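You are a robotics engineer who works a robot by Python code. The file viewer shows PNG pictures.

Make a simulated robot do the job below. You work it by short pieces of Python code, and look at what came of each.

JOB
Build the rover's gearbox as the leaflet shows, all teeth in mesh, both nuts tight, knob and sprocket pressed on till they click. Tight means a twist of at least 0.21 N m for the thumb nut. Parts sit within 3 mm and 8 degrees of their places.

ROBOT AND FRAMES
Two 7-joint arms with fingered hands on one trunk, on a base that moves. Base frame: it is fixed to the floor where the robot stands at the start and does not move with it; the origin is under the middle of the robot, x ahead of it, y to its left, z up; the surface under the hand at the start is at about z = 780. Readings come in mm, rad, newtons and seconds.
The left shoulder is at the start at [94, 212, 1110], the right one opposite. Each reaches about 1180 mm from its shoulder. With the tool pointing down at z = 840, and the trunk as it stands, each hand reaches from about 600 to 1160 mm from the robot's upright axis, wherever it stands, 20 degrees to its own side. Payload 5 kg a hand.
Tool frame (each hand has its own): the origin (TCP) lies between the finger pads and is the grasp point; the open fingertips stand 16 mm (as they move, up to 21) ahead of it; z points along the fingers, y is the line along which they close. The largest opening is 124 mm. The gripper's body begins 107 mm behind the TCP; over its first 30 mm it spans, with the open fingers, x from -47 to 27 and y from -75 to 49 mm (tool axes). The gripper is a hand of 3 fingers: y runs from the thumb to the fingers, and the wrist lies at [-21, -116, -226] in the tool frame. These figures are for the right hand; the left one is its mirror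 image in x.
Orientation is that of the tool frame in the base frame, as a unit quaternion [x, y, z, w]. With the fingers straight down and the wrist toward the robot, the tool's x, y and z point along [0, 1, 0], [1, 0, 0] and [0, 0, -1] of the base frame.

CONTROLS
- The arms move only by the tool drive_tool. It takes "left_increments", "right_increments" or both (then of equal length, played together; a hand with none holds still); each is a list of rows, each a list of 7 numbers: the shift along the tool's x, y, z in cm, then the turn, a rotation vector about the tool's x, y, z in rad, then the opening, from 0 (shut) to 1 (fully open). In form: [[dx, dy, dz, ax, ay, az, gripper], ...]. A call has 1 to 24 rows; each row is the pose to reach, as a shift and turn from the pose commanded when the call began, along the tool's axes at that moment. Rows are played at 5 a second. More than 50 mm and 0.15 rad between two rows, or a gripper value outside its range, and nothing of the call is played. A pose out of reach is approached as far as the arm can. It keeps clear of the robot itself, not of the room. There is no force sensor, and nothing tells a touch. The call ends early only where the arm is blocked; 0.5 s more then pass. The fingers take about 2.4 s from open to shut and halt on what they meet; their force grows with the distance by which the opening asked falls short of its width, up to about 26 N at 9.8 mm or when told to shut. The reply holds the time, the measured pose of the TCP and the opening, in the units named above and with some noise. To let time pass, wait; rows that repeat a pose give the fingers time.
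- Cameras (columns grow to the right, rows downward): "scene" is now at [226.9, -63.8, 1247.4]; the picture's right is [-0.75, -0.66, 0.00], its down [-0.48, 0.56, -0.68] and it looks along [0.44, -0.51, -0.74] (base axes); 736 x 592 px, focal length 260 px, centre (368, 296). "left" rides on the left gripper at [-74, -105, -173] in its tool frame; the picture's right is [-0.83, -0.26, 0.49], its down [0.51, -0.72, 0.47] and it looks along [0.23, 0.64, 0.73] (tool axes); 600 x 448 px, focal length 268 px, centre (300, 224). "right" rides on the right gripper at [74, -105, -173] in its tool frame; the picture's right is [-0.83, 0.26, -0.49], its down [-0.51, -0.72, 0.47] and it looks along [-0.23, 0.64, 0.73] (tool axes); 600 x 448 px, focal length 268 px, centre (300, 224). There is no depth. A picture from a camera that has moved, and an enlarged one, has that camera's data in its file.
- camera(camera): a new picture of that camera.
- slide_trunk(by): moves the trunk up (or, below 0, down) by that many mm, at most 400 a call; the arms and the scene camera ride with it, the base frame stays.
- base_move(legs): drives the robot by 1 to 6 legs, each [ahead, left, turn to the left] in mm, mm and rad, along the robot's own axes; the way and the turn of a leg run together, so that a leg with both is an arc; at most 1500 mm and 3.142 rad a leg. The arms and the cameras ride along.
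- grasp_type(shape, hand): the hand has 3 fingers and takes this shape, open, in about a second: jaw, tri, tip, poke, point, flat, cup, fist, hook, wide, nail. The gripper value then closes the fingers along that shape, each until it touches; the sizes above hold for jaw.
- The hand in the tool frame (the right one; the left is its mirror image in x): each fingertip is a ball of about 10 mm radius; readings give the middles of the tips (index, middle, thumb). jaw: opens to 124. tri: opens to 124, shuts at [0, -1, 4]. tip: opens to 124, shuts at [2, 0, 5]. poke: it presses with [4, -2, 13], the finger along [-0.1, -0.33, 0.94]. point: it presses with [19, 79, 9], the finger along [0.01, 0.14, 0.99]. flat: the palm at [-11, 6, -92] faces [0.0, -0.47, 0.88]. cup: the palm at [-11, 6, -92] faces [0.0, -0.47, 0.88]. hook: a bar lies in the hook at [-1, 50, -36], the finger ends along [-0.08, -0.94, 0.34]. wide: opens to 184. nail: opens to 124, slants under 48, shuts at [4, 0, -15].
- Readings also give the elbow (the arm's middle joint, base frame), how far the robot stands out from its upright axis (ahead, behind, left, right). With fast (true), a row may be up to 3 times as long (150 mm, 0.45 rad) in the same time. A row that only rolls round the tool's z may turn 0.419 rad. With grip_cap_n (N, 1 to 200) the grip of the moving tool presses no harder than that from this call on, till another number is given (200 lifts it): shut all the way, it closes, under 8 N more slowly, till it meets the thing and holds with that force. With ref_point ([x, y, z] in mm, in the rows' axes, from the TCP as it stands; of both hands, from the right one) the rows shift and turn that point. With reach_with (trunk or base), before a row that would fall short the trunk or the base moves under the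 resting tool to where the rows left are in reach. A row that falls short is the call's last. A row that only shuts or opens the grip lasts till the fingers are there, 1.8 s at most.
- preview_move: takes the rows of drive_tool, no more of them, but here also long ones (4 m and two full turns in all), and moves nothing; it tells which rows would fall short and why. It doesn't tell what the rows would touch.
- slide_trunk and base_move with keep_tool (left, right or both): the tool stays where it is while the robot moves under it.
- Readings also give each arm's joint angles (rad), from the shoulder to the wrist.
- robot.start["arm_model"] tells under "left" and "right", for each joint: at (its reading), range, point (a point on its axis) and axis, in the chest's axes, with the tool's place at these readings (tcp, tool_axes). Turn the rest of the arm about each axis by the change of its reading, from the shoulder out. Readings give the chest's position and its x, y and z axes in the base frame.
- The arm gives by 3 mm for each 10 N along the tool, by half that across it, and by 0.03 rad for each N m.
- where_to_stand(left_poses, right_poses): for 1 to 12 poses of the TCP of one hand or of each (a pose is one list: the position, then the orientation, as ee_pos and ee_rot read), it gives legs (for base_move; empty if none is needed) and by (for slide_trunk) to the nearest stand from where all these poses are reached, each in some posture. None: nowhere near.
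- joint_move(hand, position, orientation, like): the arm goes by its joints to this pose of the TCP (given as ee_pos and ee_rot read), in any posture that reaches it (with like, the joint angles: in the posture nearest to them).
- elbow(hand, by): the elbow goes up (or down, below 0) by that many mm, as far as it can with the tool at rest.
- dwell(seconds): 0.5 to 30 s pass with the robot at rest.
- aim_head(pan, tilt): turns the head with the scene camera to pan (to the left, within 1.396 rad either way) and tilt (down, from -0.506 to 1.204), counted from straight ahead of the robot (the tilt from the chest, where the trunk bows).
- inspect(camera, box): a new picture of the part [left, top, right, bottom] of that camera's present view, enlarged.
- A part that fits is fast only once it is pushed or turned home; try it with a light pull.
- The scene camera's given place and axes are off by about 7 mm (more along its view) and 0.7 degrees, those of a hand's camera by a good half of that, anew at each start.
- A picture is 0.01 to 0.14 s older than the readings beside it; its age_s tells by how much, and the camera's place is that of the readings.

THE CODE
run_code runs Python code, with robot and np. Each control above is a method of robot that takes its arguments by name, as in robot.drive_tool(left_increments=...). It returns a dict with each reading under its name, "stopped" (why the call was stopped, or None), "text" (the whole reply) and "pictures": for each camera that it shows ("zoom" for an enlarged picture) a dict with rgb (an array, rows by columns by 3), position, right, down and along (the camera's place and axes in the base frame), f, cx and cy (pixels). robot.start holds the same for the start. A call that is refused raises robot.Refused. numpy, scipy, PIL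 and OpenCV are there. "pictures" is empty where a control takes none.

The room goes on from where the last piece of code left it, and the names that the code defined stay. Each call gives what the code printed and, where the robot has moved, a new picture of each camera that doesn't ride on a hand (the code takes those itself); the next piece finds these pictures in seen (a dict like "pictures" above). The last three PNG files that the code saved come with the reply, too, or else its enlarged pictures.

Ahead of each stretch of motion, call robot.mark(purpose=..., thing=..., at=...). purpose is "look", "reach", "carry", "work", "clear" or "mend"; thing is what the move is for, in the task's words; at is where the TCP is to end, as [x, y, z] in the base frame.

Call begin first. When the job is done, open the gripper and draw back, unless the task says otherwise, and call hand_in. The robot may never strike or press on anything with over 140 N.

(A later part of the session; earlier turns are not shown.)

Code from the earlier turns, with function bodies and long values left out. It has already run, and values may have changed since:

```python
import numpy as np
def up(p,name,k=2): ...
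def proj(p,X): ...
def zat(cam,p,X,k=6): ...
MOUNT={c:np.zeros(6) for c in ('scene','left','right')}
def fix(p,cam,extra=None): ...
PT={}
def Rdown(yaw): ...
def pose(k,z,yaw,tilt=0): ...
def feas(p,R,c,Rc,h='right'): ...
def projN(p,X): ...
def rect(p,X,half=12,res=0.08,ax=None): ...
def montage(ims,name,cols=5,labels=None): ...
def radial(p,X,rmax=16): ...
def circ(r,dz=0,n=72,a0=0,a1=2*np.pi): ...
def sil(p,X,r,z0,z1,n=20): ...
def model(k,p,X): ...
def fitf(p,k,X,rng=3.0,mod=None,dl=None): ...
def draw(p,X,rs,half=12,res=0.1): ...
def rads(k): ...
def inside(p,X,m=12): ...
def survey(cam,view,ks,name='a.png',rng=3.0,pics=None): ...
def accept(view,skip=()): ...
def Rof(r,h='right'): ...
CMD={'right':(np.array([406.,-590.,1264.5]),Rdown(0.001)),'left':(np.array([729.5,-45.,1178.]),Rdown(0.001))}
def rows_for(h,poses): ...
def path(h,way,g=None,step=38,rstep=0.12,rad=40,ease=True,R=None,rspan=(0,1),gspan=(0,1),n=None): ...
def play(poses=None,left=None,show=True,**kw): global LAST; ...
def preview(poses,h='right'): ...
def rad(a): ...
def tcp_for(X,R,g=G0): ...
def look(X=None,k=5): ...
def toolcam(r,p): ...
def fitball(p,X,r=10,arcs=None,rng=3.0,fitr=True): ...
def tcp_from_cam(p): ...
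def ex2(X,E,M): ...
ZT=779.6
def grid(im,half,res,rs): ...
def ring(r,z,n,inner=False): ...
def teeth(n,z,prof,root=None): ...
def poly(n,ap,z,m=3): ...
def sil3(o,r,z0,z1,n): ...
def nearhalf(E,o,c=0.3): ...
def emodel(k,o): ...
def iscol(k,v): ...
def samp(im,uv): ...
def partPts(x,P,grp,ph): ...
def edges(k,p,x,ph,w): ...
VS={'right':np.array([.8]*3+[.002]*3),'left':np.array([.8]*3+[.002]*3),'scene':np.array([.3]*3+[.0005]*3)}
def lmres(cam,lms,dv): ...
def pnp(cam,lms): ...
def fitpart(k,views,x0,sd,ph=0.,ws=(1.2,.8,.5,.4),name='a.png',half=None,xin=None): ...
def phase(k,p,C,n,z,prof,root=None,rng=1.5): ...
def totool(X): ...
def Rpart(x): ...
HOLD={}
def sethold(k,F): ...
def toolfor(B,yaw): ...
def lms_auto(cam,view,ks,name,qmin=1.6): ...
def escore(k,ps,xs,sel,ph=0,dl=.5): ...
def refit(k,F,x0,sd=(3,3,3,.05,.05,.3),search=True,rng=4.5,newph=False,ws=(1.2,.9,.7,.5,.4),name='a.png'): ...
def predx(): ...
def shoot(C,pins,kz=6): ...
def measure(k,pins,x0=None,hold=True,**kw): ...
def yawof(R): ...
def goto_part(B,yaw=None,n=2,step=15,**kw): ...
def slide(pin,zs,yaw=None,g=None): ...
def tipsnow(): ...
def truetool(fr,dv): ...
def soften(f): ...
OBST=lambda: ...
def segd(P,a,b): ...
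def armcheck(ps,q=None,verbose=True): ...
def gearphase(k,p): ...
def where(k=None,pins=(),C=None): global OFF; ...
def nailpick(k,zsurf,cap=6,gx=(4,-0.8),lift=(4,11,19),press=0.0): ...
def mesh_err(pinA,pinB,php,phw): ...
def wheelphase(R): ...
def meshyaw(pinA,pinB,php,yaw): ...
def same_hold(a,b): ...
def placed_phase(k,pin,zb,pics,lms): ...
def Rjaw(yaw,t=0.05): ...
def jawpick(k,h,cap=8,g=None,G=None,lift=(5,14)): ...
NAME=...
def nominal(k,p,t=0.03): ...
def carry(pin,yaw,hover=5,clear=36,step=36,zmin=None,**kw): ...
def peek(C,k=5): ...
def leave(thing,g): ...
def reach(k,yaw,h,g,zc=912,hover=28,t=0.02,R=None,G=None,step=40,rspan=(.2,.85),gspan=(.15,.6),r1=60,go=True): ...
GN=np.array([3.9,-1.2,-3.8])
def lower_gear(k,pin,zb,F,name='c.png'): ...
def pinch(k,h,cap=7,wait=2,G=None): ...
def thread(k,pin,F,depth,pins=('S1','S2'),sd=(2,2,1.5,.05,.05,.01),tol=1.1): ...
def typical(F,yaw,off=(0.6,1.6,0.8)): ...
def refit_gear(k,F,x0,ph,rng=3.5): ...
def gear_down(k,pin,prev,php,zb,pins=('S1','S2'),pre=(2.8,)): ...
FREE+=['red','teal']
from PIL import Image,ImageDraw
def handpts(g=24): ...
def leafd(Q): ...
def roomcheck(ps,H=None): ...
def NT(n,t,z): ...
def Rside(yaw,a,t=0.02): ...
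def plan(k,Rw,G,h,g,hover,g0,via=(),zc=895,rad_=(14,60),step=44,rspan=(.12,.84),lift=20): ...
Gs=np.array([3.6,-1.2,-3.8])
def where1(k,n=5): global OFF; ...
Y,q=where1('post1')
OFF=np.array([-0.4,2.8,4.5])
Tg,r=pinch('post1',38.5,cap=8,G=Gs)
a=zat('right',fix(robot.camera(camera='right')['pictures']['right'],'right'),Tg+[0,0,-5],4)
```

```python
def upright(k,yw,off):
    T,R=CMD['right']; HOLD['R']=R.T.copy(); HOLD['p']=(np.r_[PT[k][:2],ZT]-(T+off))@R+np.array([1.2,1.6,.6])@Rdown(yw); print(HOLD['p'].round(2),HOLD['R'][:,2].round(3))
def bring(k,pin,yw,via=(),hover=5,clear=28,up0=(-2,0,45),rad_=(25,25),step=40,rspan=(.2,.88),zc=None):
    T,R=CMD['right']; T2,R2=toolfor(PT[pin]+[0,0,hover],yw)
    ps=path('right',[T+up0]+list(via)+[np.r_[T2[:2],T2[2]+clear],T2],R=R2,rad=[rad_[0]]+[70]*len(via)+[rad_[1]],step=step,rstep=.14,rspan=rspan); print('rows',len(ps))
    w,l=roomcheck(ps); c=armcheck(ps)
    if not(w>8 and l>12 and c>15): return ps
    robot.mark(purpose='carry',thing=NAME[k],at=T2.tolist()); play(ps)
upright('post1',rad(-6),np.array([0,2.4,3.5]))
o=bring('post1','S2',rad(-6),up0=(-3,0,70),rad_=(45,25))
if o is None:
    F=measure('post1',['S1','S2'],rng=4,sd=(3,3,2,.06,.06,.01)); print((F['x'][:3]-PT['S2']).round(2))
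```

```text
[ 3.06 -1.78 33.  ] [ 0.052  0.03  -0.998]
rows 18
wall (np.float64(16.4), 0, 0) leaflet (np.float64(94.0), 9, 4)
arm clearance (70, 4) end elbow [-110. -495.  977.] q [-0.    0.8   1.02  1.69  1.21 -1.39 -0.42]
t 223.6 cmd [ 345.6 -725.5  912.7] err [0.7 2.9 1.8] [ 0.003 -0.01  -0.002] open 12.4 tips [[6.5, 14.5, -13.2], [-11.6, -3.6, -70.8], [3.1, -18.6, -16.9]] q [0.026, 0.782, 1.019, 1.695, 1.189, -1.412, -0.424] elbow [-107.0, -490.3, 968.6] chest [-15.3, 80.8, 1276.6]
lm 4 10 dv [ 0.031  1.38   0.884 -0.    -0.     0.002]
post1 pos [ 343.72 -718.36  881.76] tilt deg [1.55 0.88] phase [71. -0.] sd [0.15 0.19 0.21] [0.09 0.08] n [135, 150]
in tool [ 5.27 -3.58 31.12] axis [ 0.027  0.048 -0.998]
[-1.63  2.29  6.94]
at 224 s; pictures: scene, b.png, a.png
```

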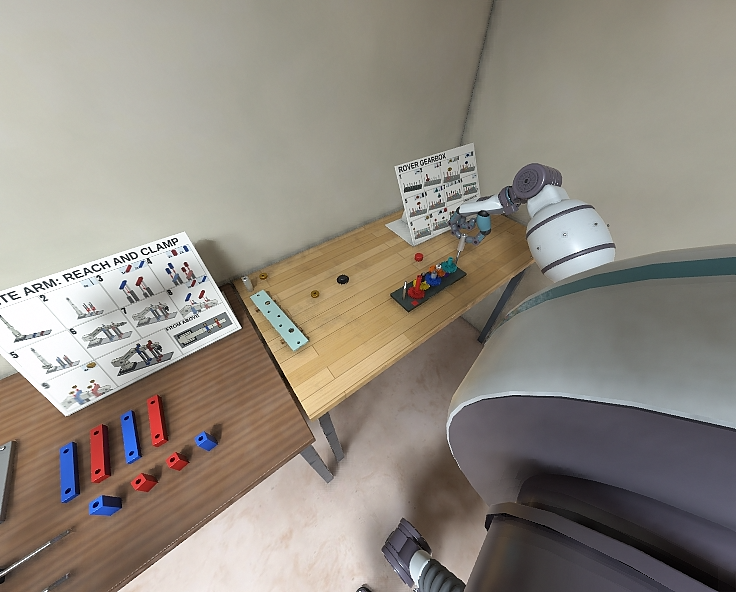

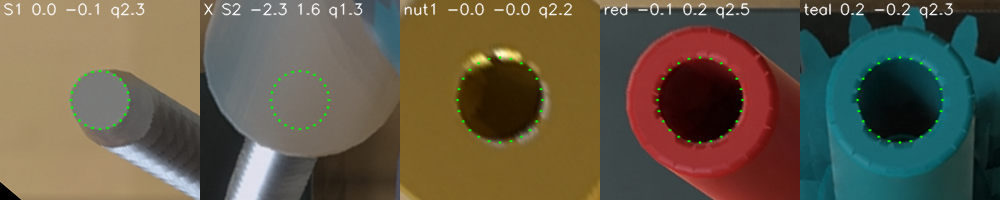

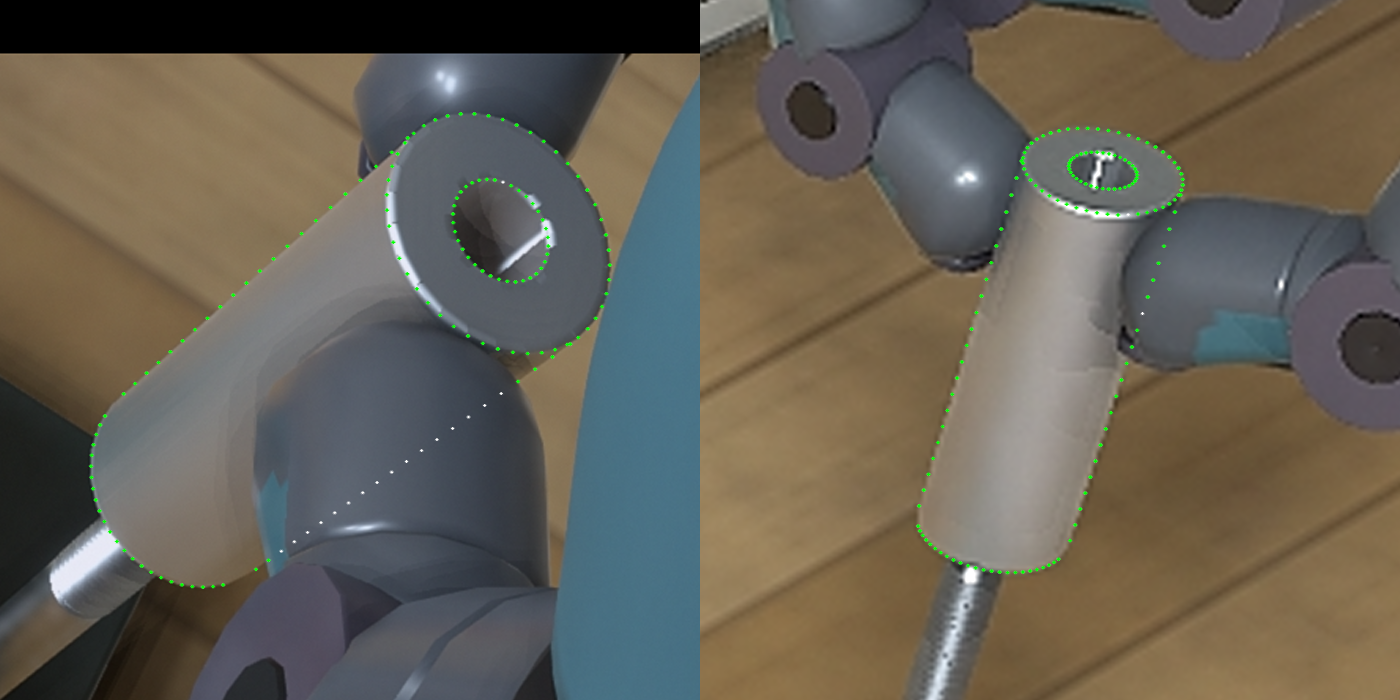

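```python
o=thread('post1','S2',F,70); print(o is None)
```

```text
t 224.3 cmd [ 346.8 -727.   907.9] err [-0.6  3.8  0.5] [ 0.004 -0.004  0.001] open 12.4 tips [[6.5, 14.5, -13.2], [-11.6, -3.6, -70.8], [3.1, -18.6, -16.9]] q [0.023, 0.768, 1.016, 1.705, 1.169, -1.389, -0.436] elbow [-107.5, -488.3, 964.7] chest [-15.6, 81.1, 1276.6]
lm 4 10 dv [ 0.096 -0.073  1.413  0.001 -0.001 -0.   ]
post1 pos [ 344.61 -719.8   876.49] tilt deg [0.12 0.31] phase [70.9 -0. ] sd [0.14 0.18 0.21] [0.09 0.08] n [133, 149]
in tool [ 6.04 -4.43 31.43] axis [ 0.026  0.054 -0.998]
at tip [-0.74  0.86  1.67]
t 227.2 cmd [ 347.3 -727.8  836.3] err [0.5 2.6 0.3] [-0.002 -0.003 -0.001] open 12.3 tips [[6.7, 14.1, -15.3], [-11.6, -3.6, -70.8], [3.5, -20.0, -15.2]] q [0.044, 0.702, 0.949, 1.646, 1.133, -1.293, -0.522] elbow [-107.7, -463.1, 937.4] chest [-15.6, 81.4, 1275.7]
True
at 227 s; pictures: scene, b.png, a.png, c.png
```

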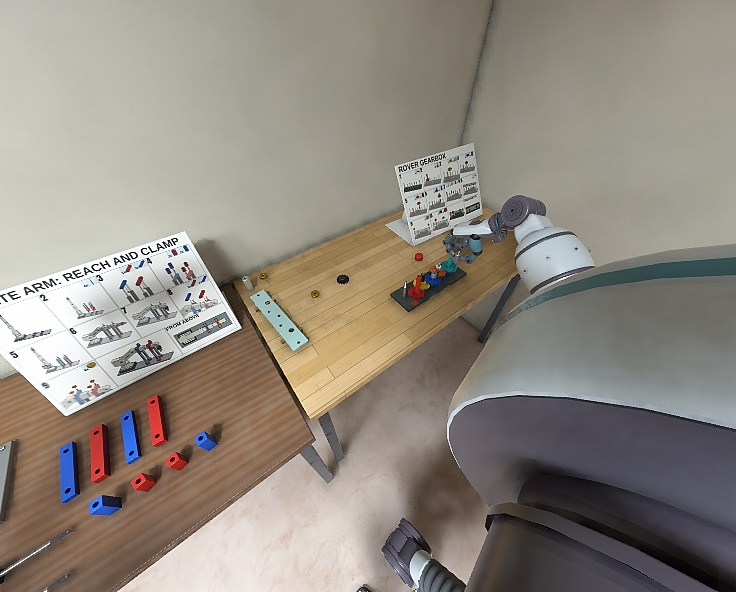

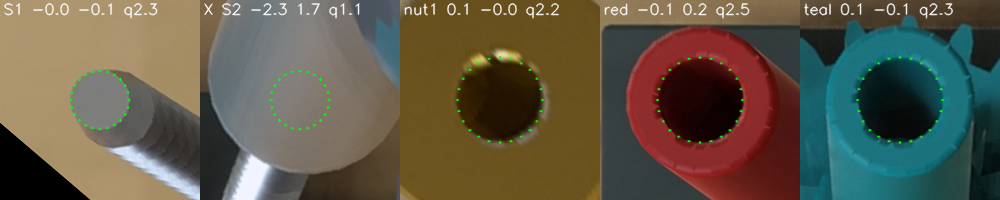

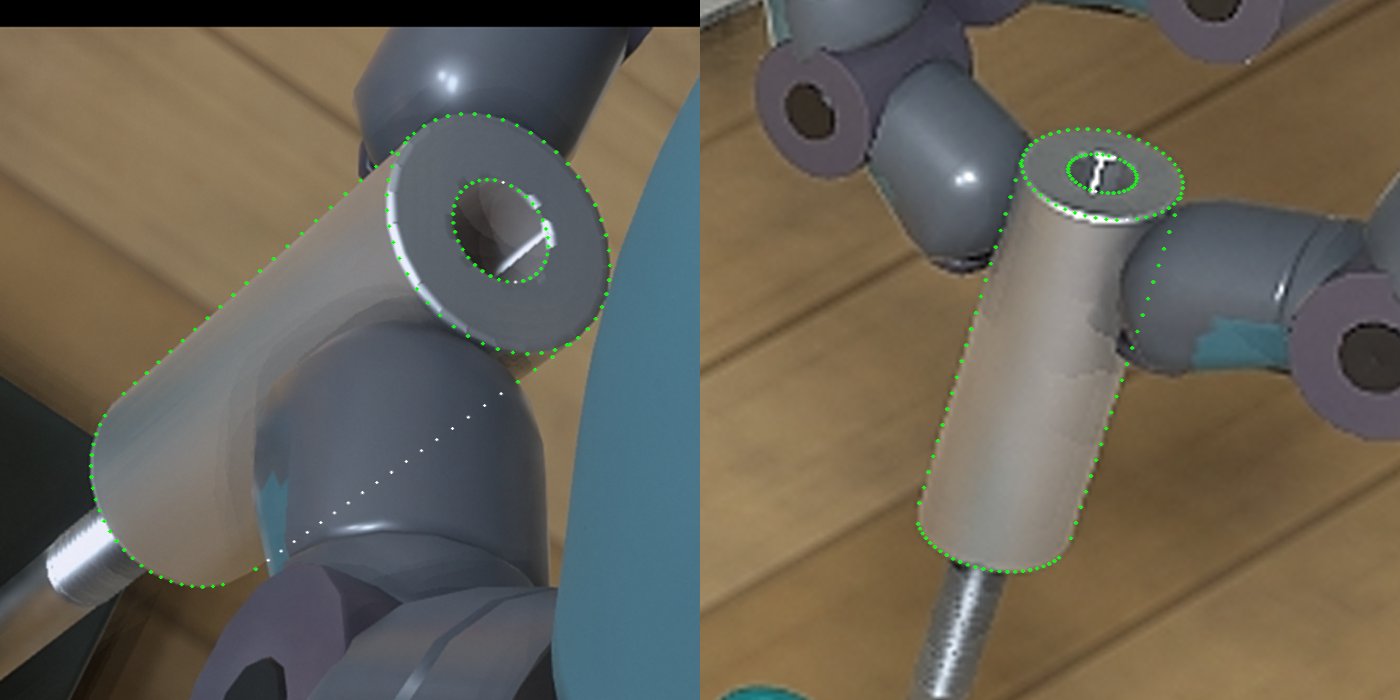

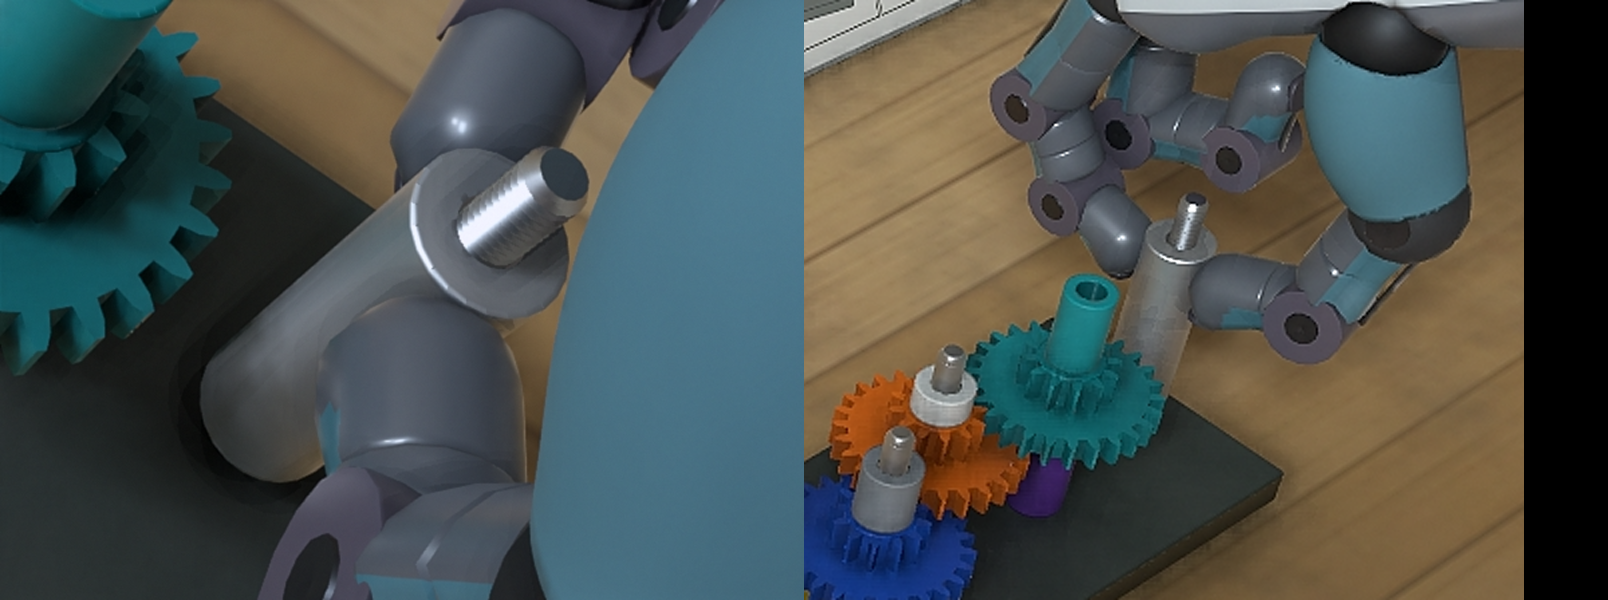

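```python
for yw in (-10,-25,-45,-60):
    print('yaw',yw); Rw=Rside(rad(yw),0,0.045); ps,Tw,ok=plan('post2',Rw,GN,38.5,27,27,26,zc=900,lift=42,rad_=(14,45),step=48); print(ok)
```

```text
yaw -10
rows 22
wall (np.float64(15.6), 22, 0) leaflet (np.float64(44.1), 22, 10)
arm clearance (45, 21) end elbow [ 285. -294.  916.] q [ 1.03  0.38 -0.33  1.44  0.23 -1.28  0.44]
every row is in reach
right fingertips at the last pose, as now bent (base frame): [[843.0, -190.0, 831.0], [820.0, -205.0, 885.0], [809.0, -187.0, 831.0]]
True
yaw -25
rows 22
wall (np.float64(13.0), 22, 0) leaflet (np.float64(22.3), 22, 10)
arm clearance (37, 22) end elbow [ 293. -272.  912.] q [ 1.04  0.33 -0.35  1.44  0.04 -1.39  0.7 ]
every row is in reach
right fingertips at the last pose, as now bent (base frame): [[843.0, -194.0, 831.0], [816.0, -202.0, 885.0], [811.0, -183.0, 831.0]]
True
yaw -45
rows 22
wall (np.float64(17.1), 21, 0) leaflet (np.float64(-9.5), 22, 10)
arm clearance (19, 22) end elbow [ 311. -239.  916.] q [ 1.08  0.26 -0.36  1.38 -0.16 -1.55  1.  ]
every row is in reach
right fingertips at the last pose, as now bent (base frame): [[840.0, -199.0, 831.0], [813.0, -197.0, 885.0], [814.0, -177.0, 831.0]]
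False
yaw -60
rows 22
wall (np.float64(25.7), 22, 0) leaflet (np.float64(-23.2), 21, 10)
arm clearance (3, 22) end elbow [ 330. -211.  925.] q [ 1.12  0.2  -0.36  1.29 -0.28 -1.68  1.2 ]
every row is in reach
right fingertips at the last pose, as now bent (base frame): [[838.0, -202.0, 831.0], [812.0, -193.0, 885.0], [818.0, -174.0, 831.0]]
False
at 227 s; pictures: scene
```

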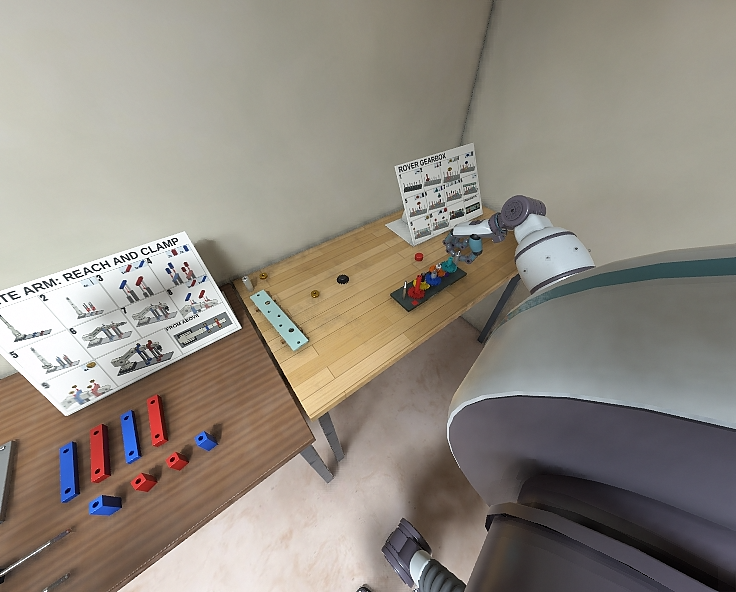

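```python
Rw=Rside(rad(-4),0,0.045); ps,Tw,ok=plan('post2',Rw,GN,38.5,27,27,26,zc=900,lift=42,rad_=(14,45),step=48)
if ok:
    leave('pillar',26)
    robot.mark(purpose='reach',thing='pillar',at=(Tw-[0,0,27]).tolist()); play(ps); where('post2')
```

```text
rows 22
wall (np.float64(15.2), 21, 4) leaflet (np.float64(53.9), 22, 10)
arm clearance (47, 21) end elbow [ 284. -302.  919.] q [ 1.03  0.39 -0.33  1.43  0.31 -1.24  0.33]
every row is in reach
right fingertips at the last pose, as now bent (base frame): [[843.0, -189.0, 831.0], [822.0, -205.0, 885.0], [809.0, -189.0, 831.0]]
t 233.6 cmd [ 829.1 -195.9  839.4] err [1.5 2.3 1.8] [-0.003 -0.004  0.   ] open 27.5 tips [[3.9, 23.1, -14.6], [-11.1, -5.2, -57.6], [2.7, -24.4, -16.8]] q [1.051, 0.382, -0.309, 1.461, 0.309, -1.297, 0.319] elbow [289.6, -299.3, 926.0] chest [-15.1, 80.7, 1276.6]
lm 2 true-cmd [-0.41  1.82  3.31] [-0.0001 -0.0026  0.0004] part top in tool [ 3.7 -1.   7.1]
at 234 s; pictures: scene, b.png, a.png
```

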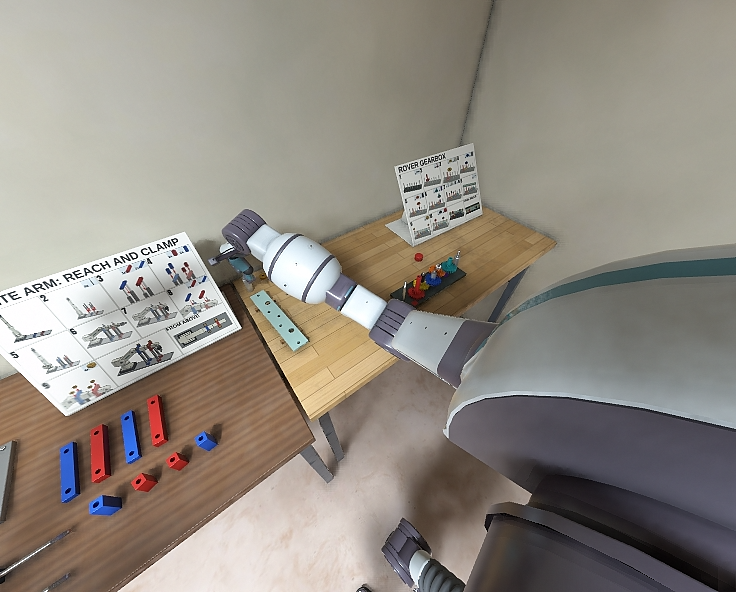

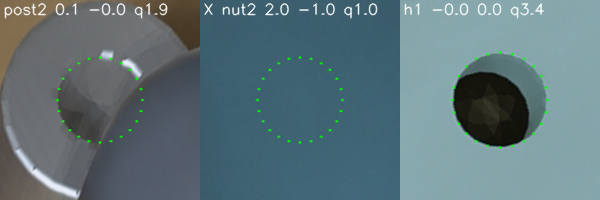

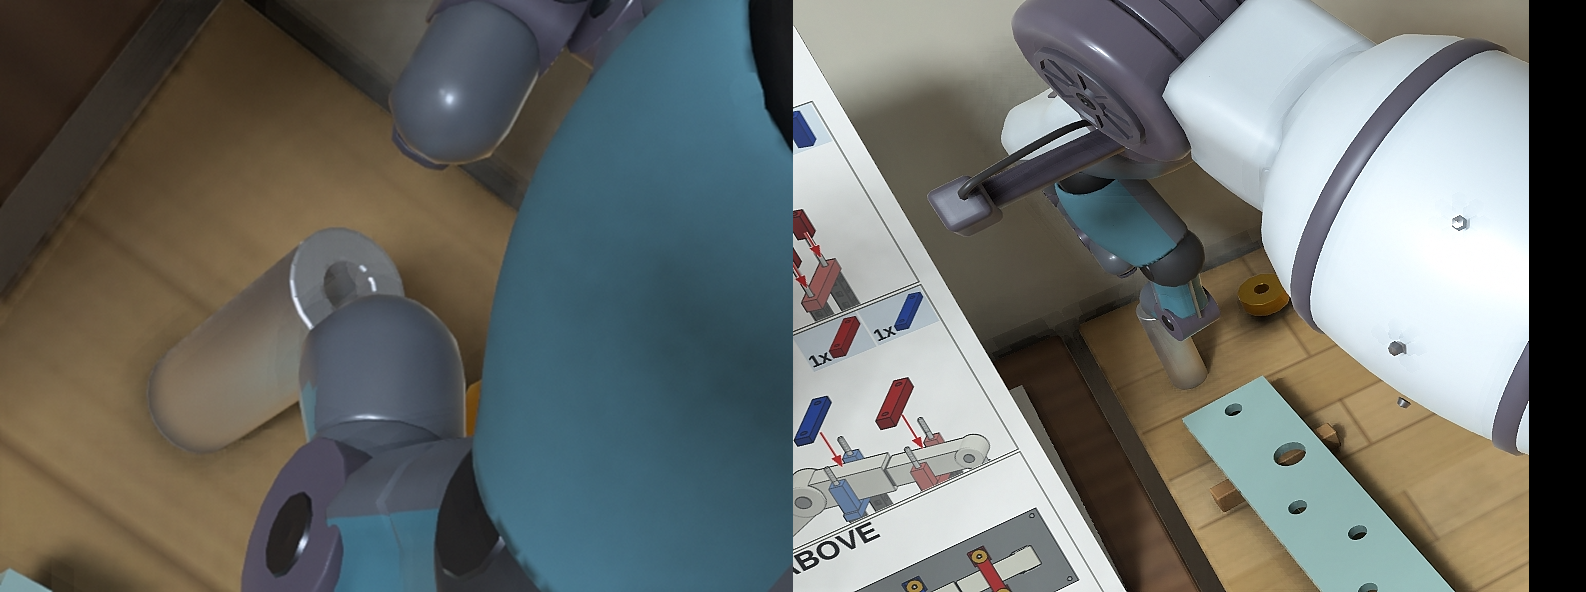

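```python
fr0=robot.camera(camera='right')['pictures']['right']; OFF0=OFF.copy(); T0h=CMD['right'][0].copy()
zedge=zat('right',fix(fr0,'right'),NT(925,10,ZT),3)
Tg,r=pinch('post2',38.5,cap=8)
a=zat('right',fix(robot.camera(camera='right')['pictures']['right'],'right'),Tg+[0,0,-5],4); up(a,'a.png')
im=Image.fromarray(zedge['rgb']).resize((1200,896),Image.LANCZOS); d=ImageDraw.Draw(im); pe=fix(zedge,'right')
for n in range(910,951,10):
    for t in range(-30,81,10):
        u,v=proj(pe,NT(n,t,ZT)); d.ellipse([2*u-2,2*v-2,2*u+2,2*v+2],fill=(255,0,0))
        if t%40==0: d.text((2*u+3,2*v),'%d,%d'%(n,t),fill=(255,255,0))
im.save('b.png')
```

```text
t 236.1 cmd [ 829.8 -196.1  811. ] err [1.5 3.9 3.3] [-0.003 -0.004  0.   ] open 13.8 tips [[5.8, 14.7, -15.1], [-11.6, -4.1, -64.6], [3.7, -19.8, -16.7]] q [1.03, 0.375, -0.312, 1.428, 0.298, -1.244, 0.316] elbow [281.1, -294.5, 915.9] chest [-15.2, 80.9, 1276.6]
at 236 s; pictures: scene, a.png, b.png
```

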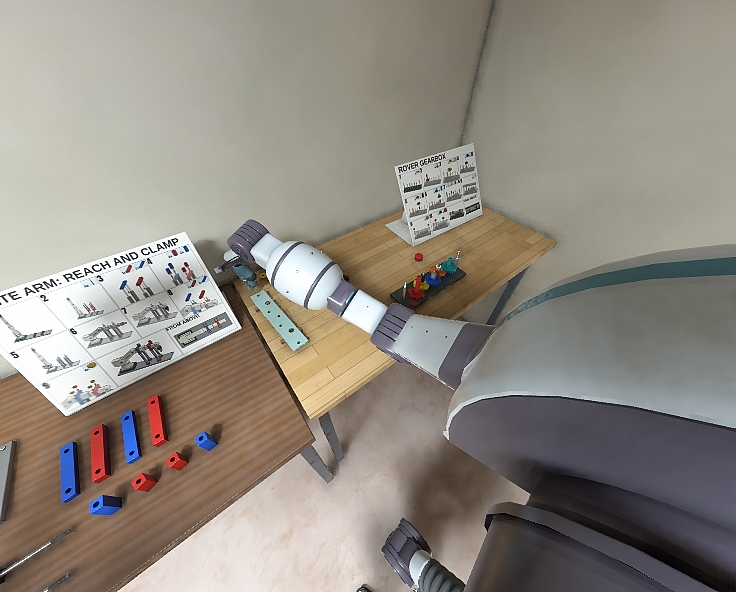

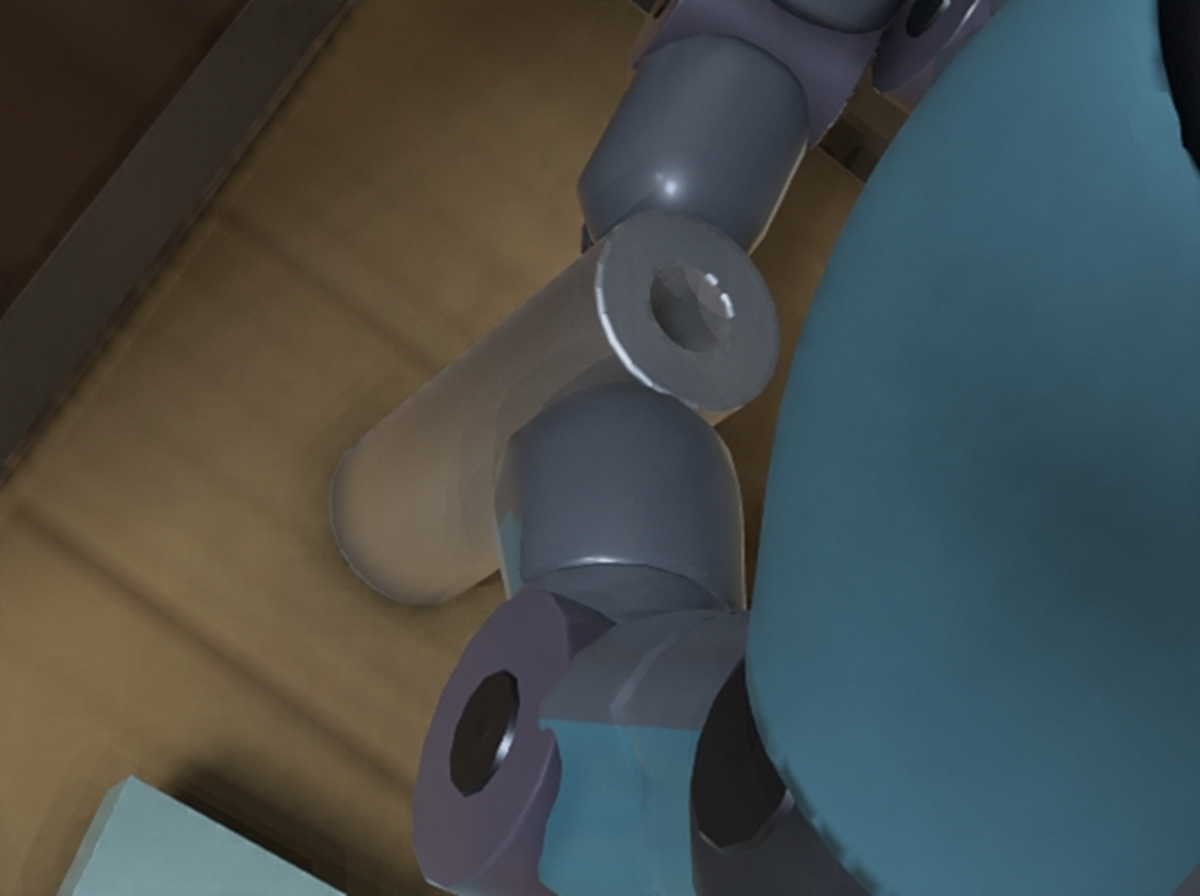

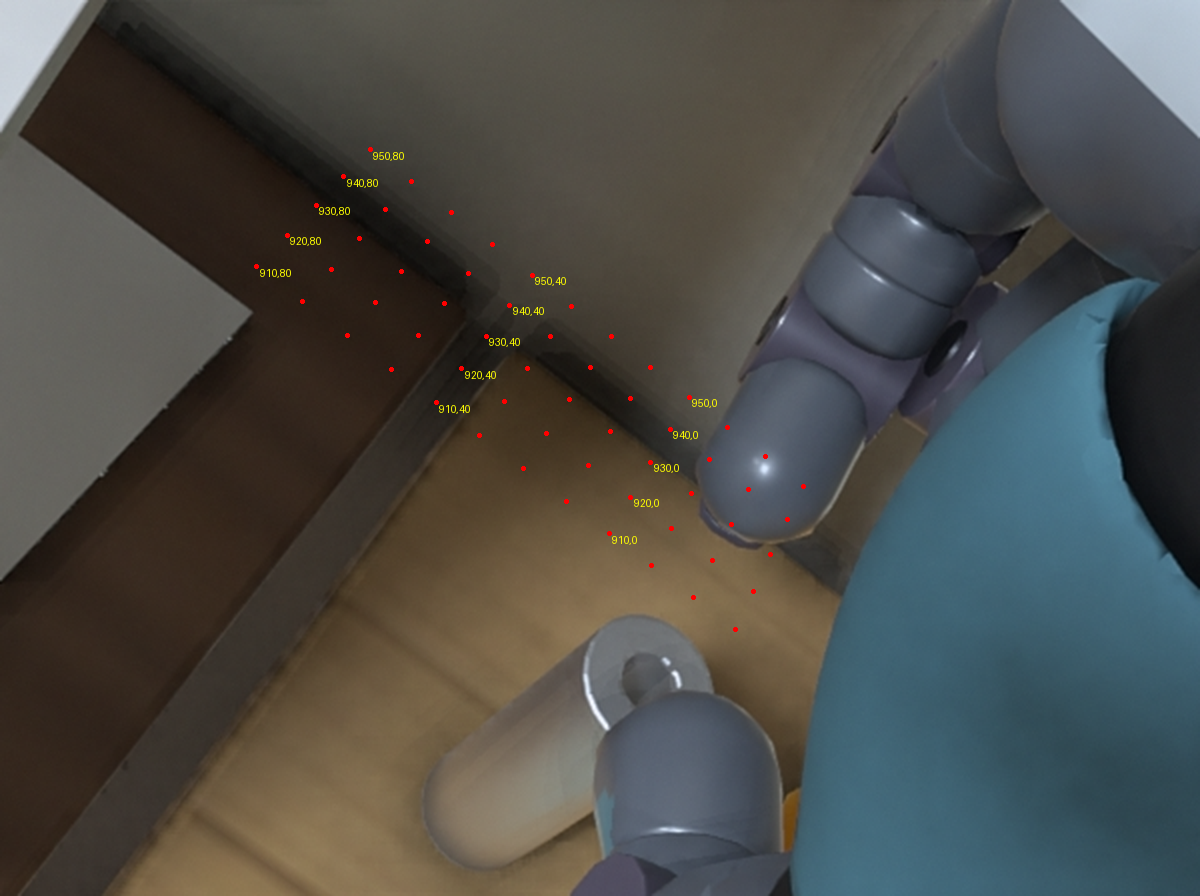

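```python
upright('post2',rad(0),np.array([-.2,2.4,3.6])); HOLD['p']+=[0.8,-.6,-1.0]
o=bring('post2','S1',rad(0),up0=(-3,0,70),rad_=(45,25),step=44)
if o is None:
    F=measure('post2',['S1','S2'],rng=4,sd=(3,3,2,.06,.06,.01)); print((F['x'][:3]-PT['S1']).round(2))
```

```text
[ 4.91 -1.92 34.34] [-0.     0.045 -0.999]
rows 18
wall (np.float64(21.9), 0, 4) leaflet (np.float64(61.2), 0, 10)
arm clearance (48, 0) end elbow [-116. -450.  931.] q [ 0.01  0.68  0.76  2.19  0.98 -1.41 -0.07]
t 240.2 cmd [ 399.4 -488.3  913.2] err [1.4 1.9 0.2] [ 0.001 -0.002 -0.003] open 12.2 tips [[4.9, 15.7, -13.9], [-12.8, -3.6, -70.8], [4.4, -18.3, -16.0]] q [0.04, 0.66, 0.759, 2.197, 0.967, -1.428, -0.075] elbow [-112.8, -444.9, 921.2] chest [-16.2, 81.1, 1276.8]
lm 7 7 dv [ 0.342 -0.072 -0.068 -0.001 -0.     0.001]
post2 pos [ 396.43 -481.55  878.94] tilt deg [0.32 0.8 ] phase [ 4. -0.] sd [0.16 0.26 0.3 ] [0.09 0.09] n [130, 139]
in tool [ 6.78 -4.47 34.13] axis [-0.006  0.059 -0.998]
[-1.92  1.08  4.12]
at 240 s; pictures: scene, b.png, a.png
```

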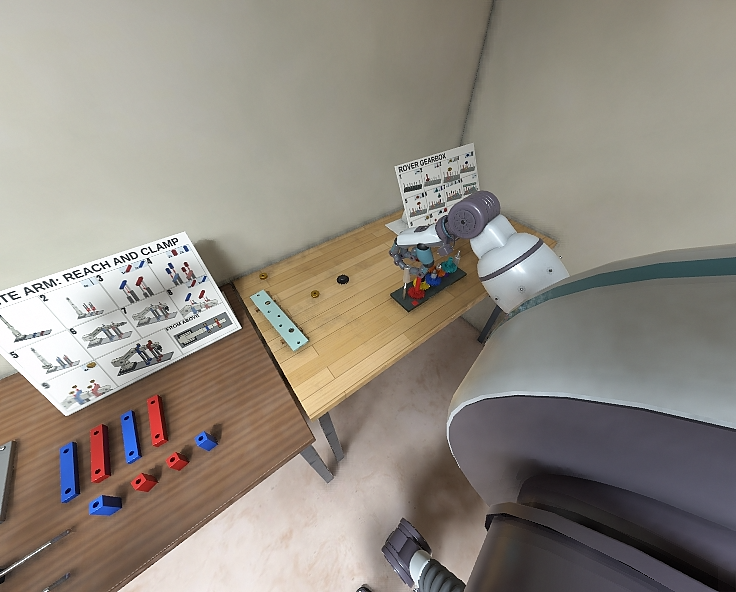

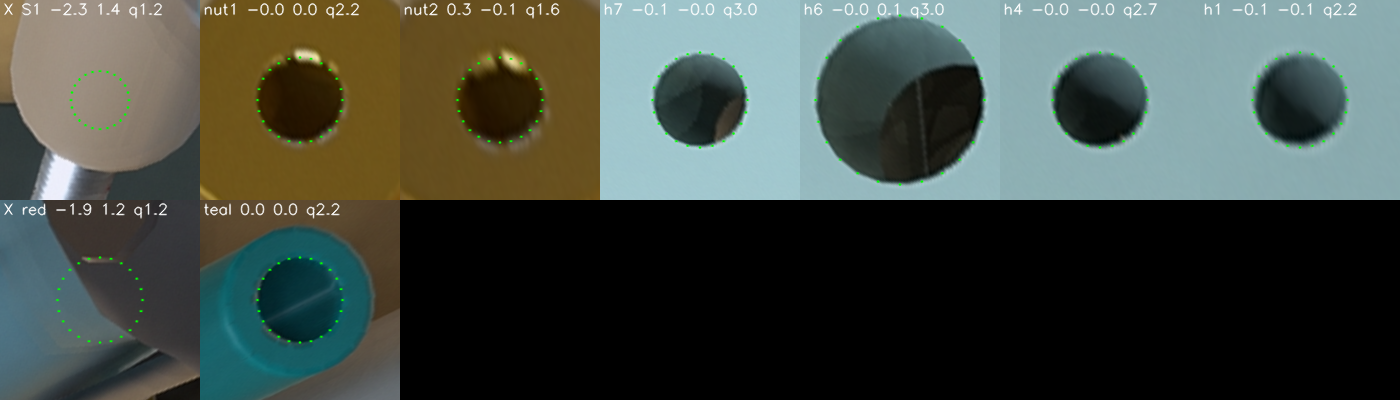

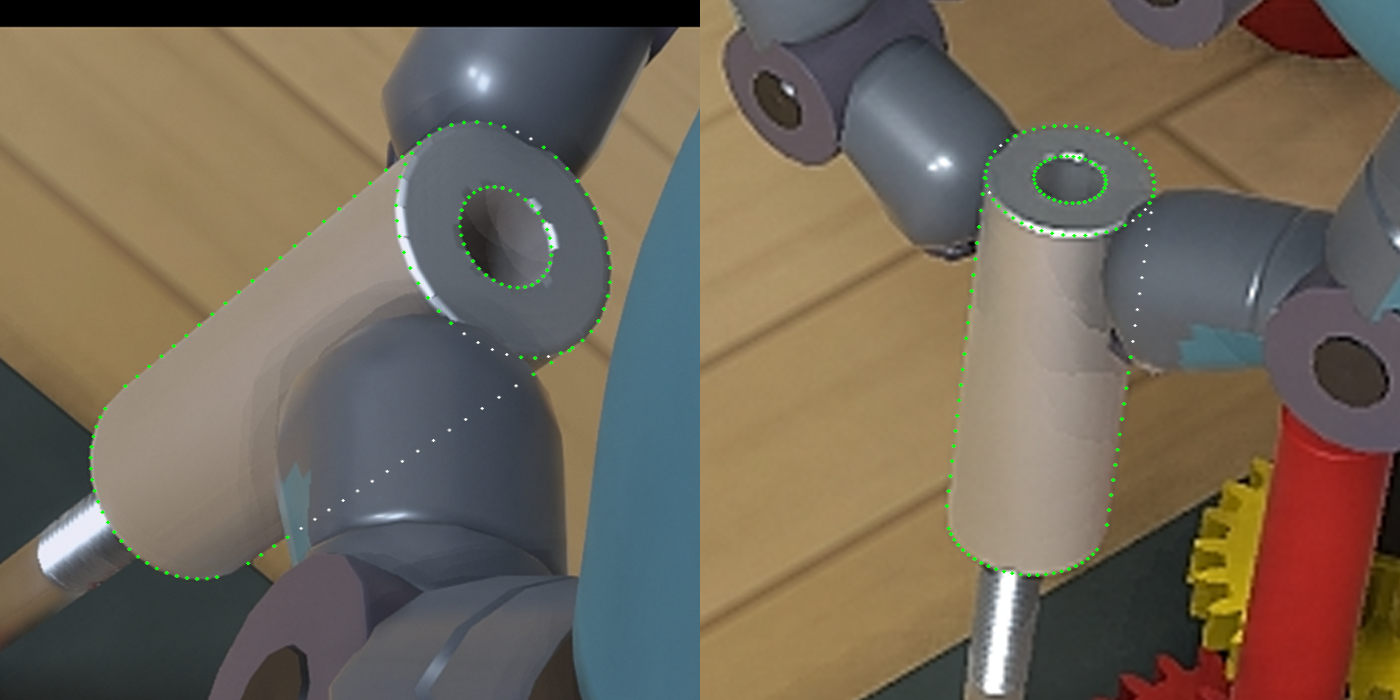

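```python
o=thread('post2','S1',F,68); print(o is None)
```

```text
t 240.8 cmd [ 400.8 -489.2  911.2] err [-0.3  1.5  0.6] [ 0.006 -0.003  0.   ] open 12.2 tips [[4.9, 15.7, -13.9], [-12.8, -3.6, -70.8], [4.4, -18.3, -16.0]] q [0.037, 0.651, 0.761, 2.196, 0.965, -1.408, -0.091] elbow [-113.8, -439.1, 920.2] chest [-16.4, 81.2, 1276.8]
lm 7 7 dv [ 0.594  0.142 -0.409  0.001  0.001 -0.002]
post2 pos [ 398.17 -482.98  877.05] tilt deg [ 0.18 -0.  ] phase [4. 0.] sd [0.16 0.26 0.3 ] [0.09 0.09] n [130, 142]
in tool [ 6.43 -4.64 33.89] axis [-0.009  0.059 -0.998]
at tip [-0.18 -0.35  2.23]
t 243.5 cmd [ 401.  -488.8  841. ] err [1.  1.7 0.9] [ 0.009 -0.003  0.002] open 12.2 tips [[5.4, 13.6, -14.1], [-12.8, -3.6, -70.8], [3.2, -20.3, -15.9]] q [0.012, 0.574, 0.691, 2.135, 0.899, -1.299, -0.169] elbow [-130.8, -410.6, 902.6] chest [-16.4, 81.2, 1276.9]
True
at 243 s; pictures: scene, b.png, a.png, c.png
```

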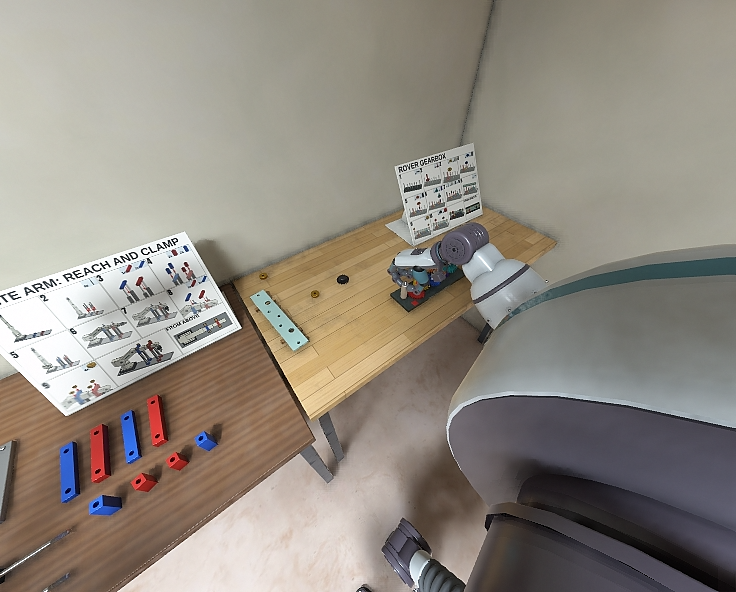

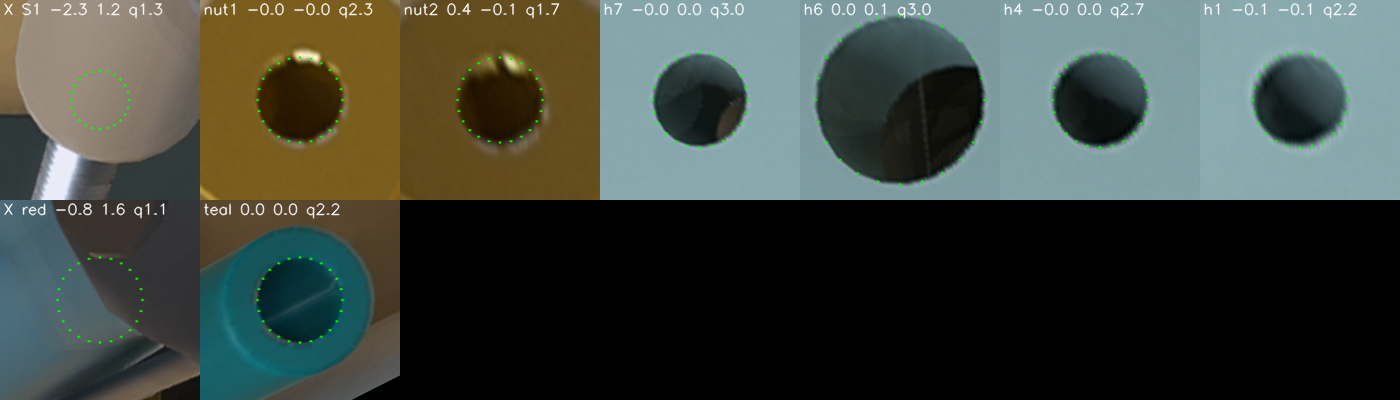

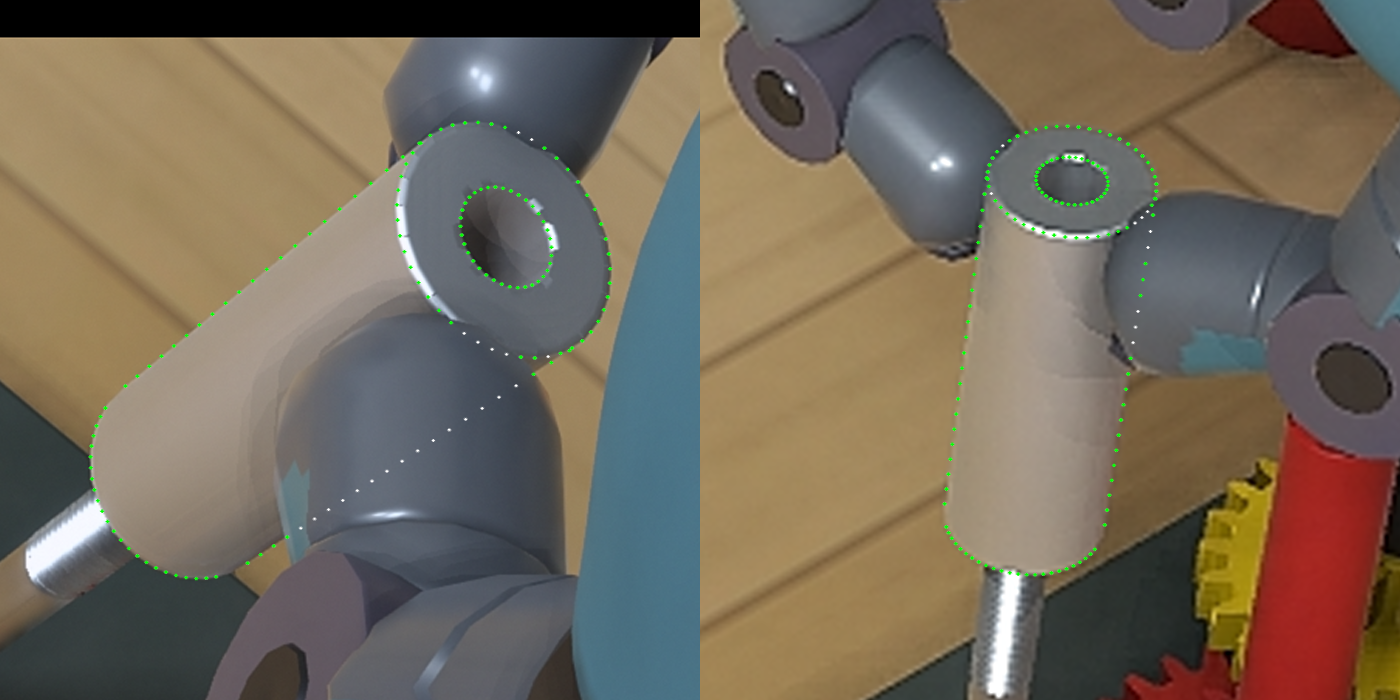

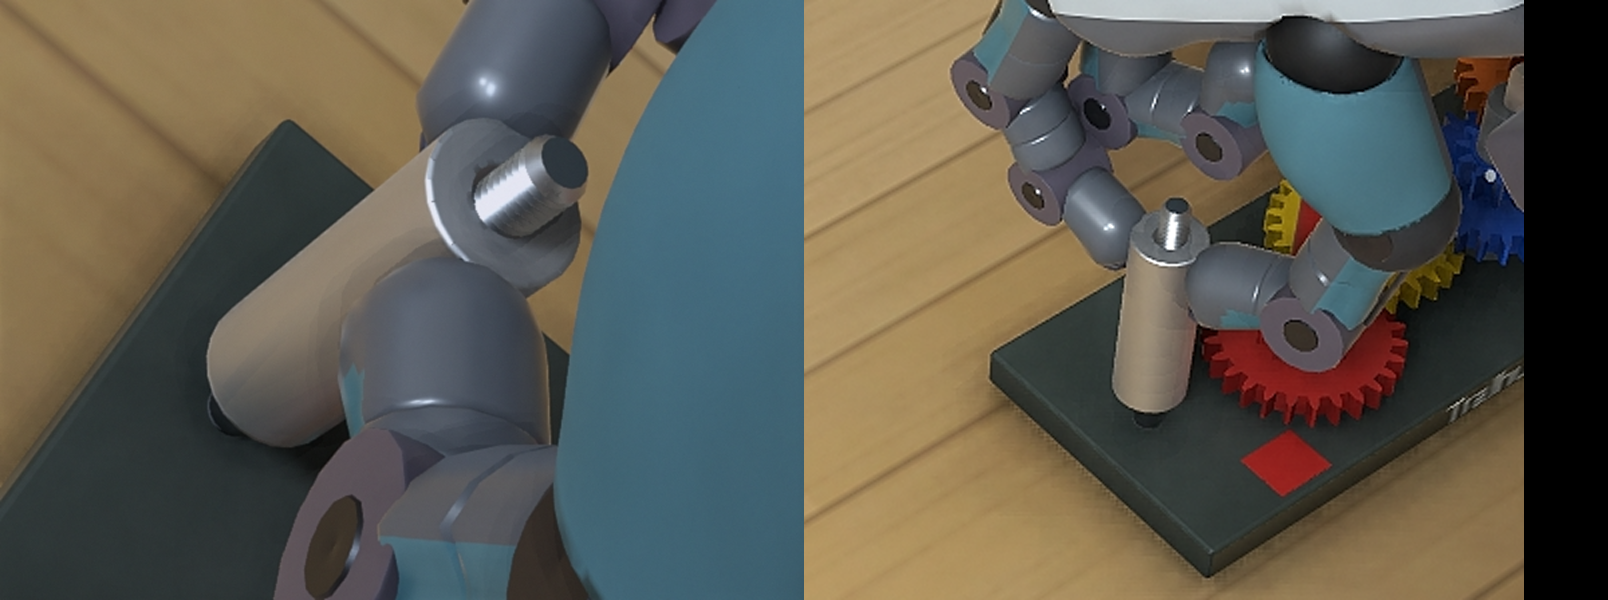

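```python
print(VS,MOUNT)
fr,lr=lms_auto('right','tmpR',['S1','S2']+FREE,'b.png'); up(fr,'a.png')
```

```text
{'right': array([0.8  , 0.8  , 0.8  , 0.002, 0.002, 0.002]), 'left': array([0.8  , 0.8  , 0.8  , 0.002, 0.002, 0.002]), 'scene': array([0.3   , 0.3   , 0.3   , 0.0005, 0.0005, 0.0005])} {'scene': array([  3.22869329, -10.23574421,  -3.71826394,  -0.00606011,   0.00004929,   0.01205596]), 'left': array([ 3.0683275 ,  2.30919593,  3.08978693, -0.00727269,  0.00079115, -0.00221851]), 'right': array([ 2.69568143,  0.04315339, -4.68373551, -0.00168568, -0.00297458, -0.00736044])}
at 243 s; pictures: b.png, a.png
```

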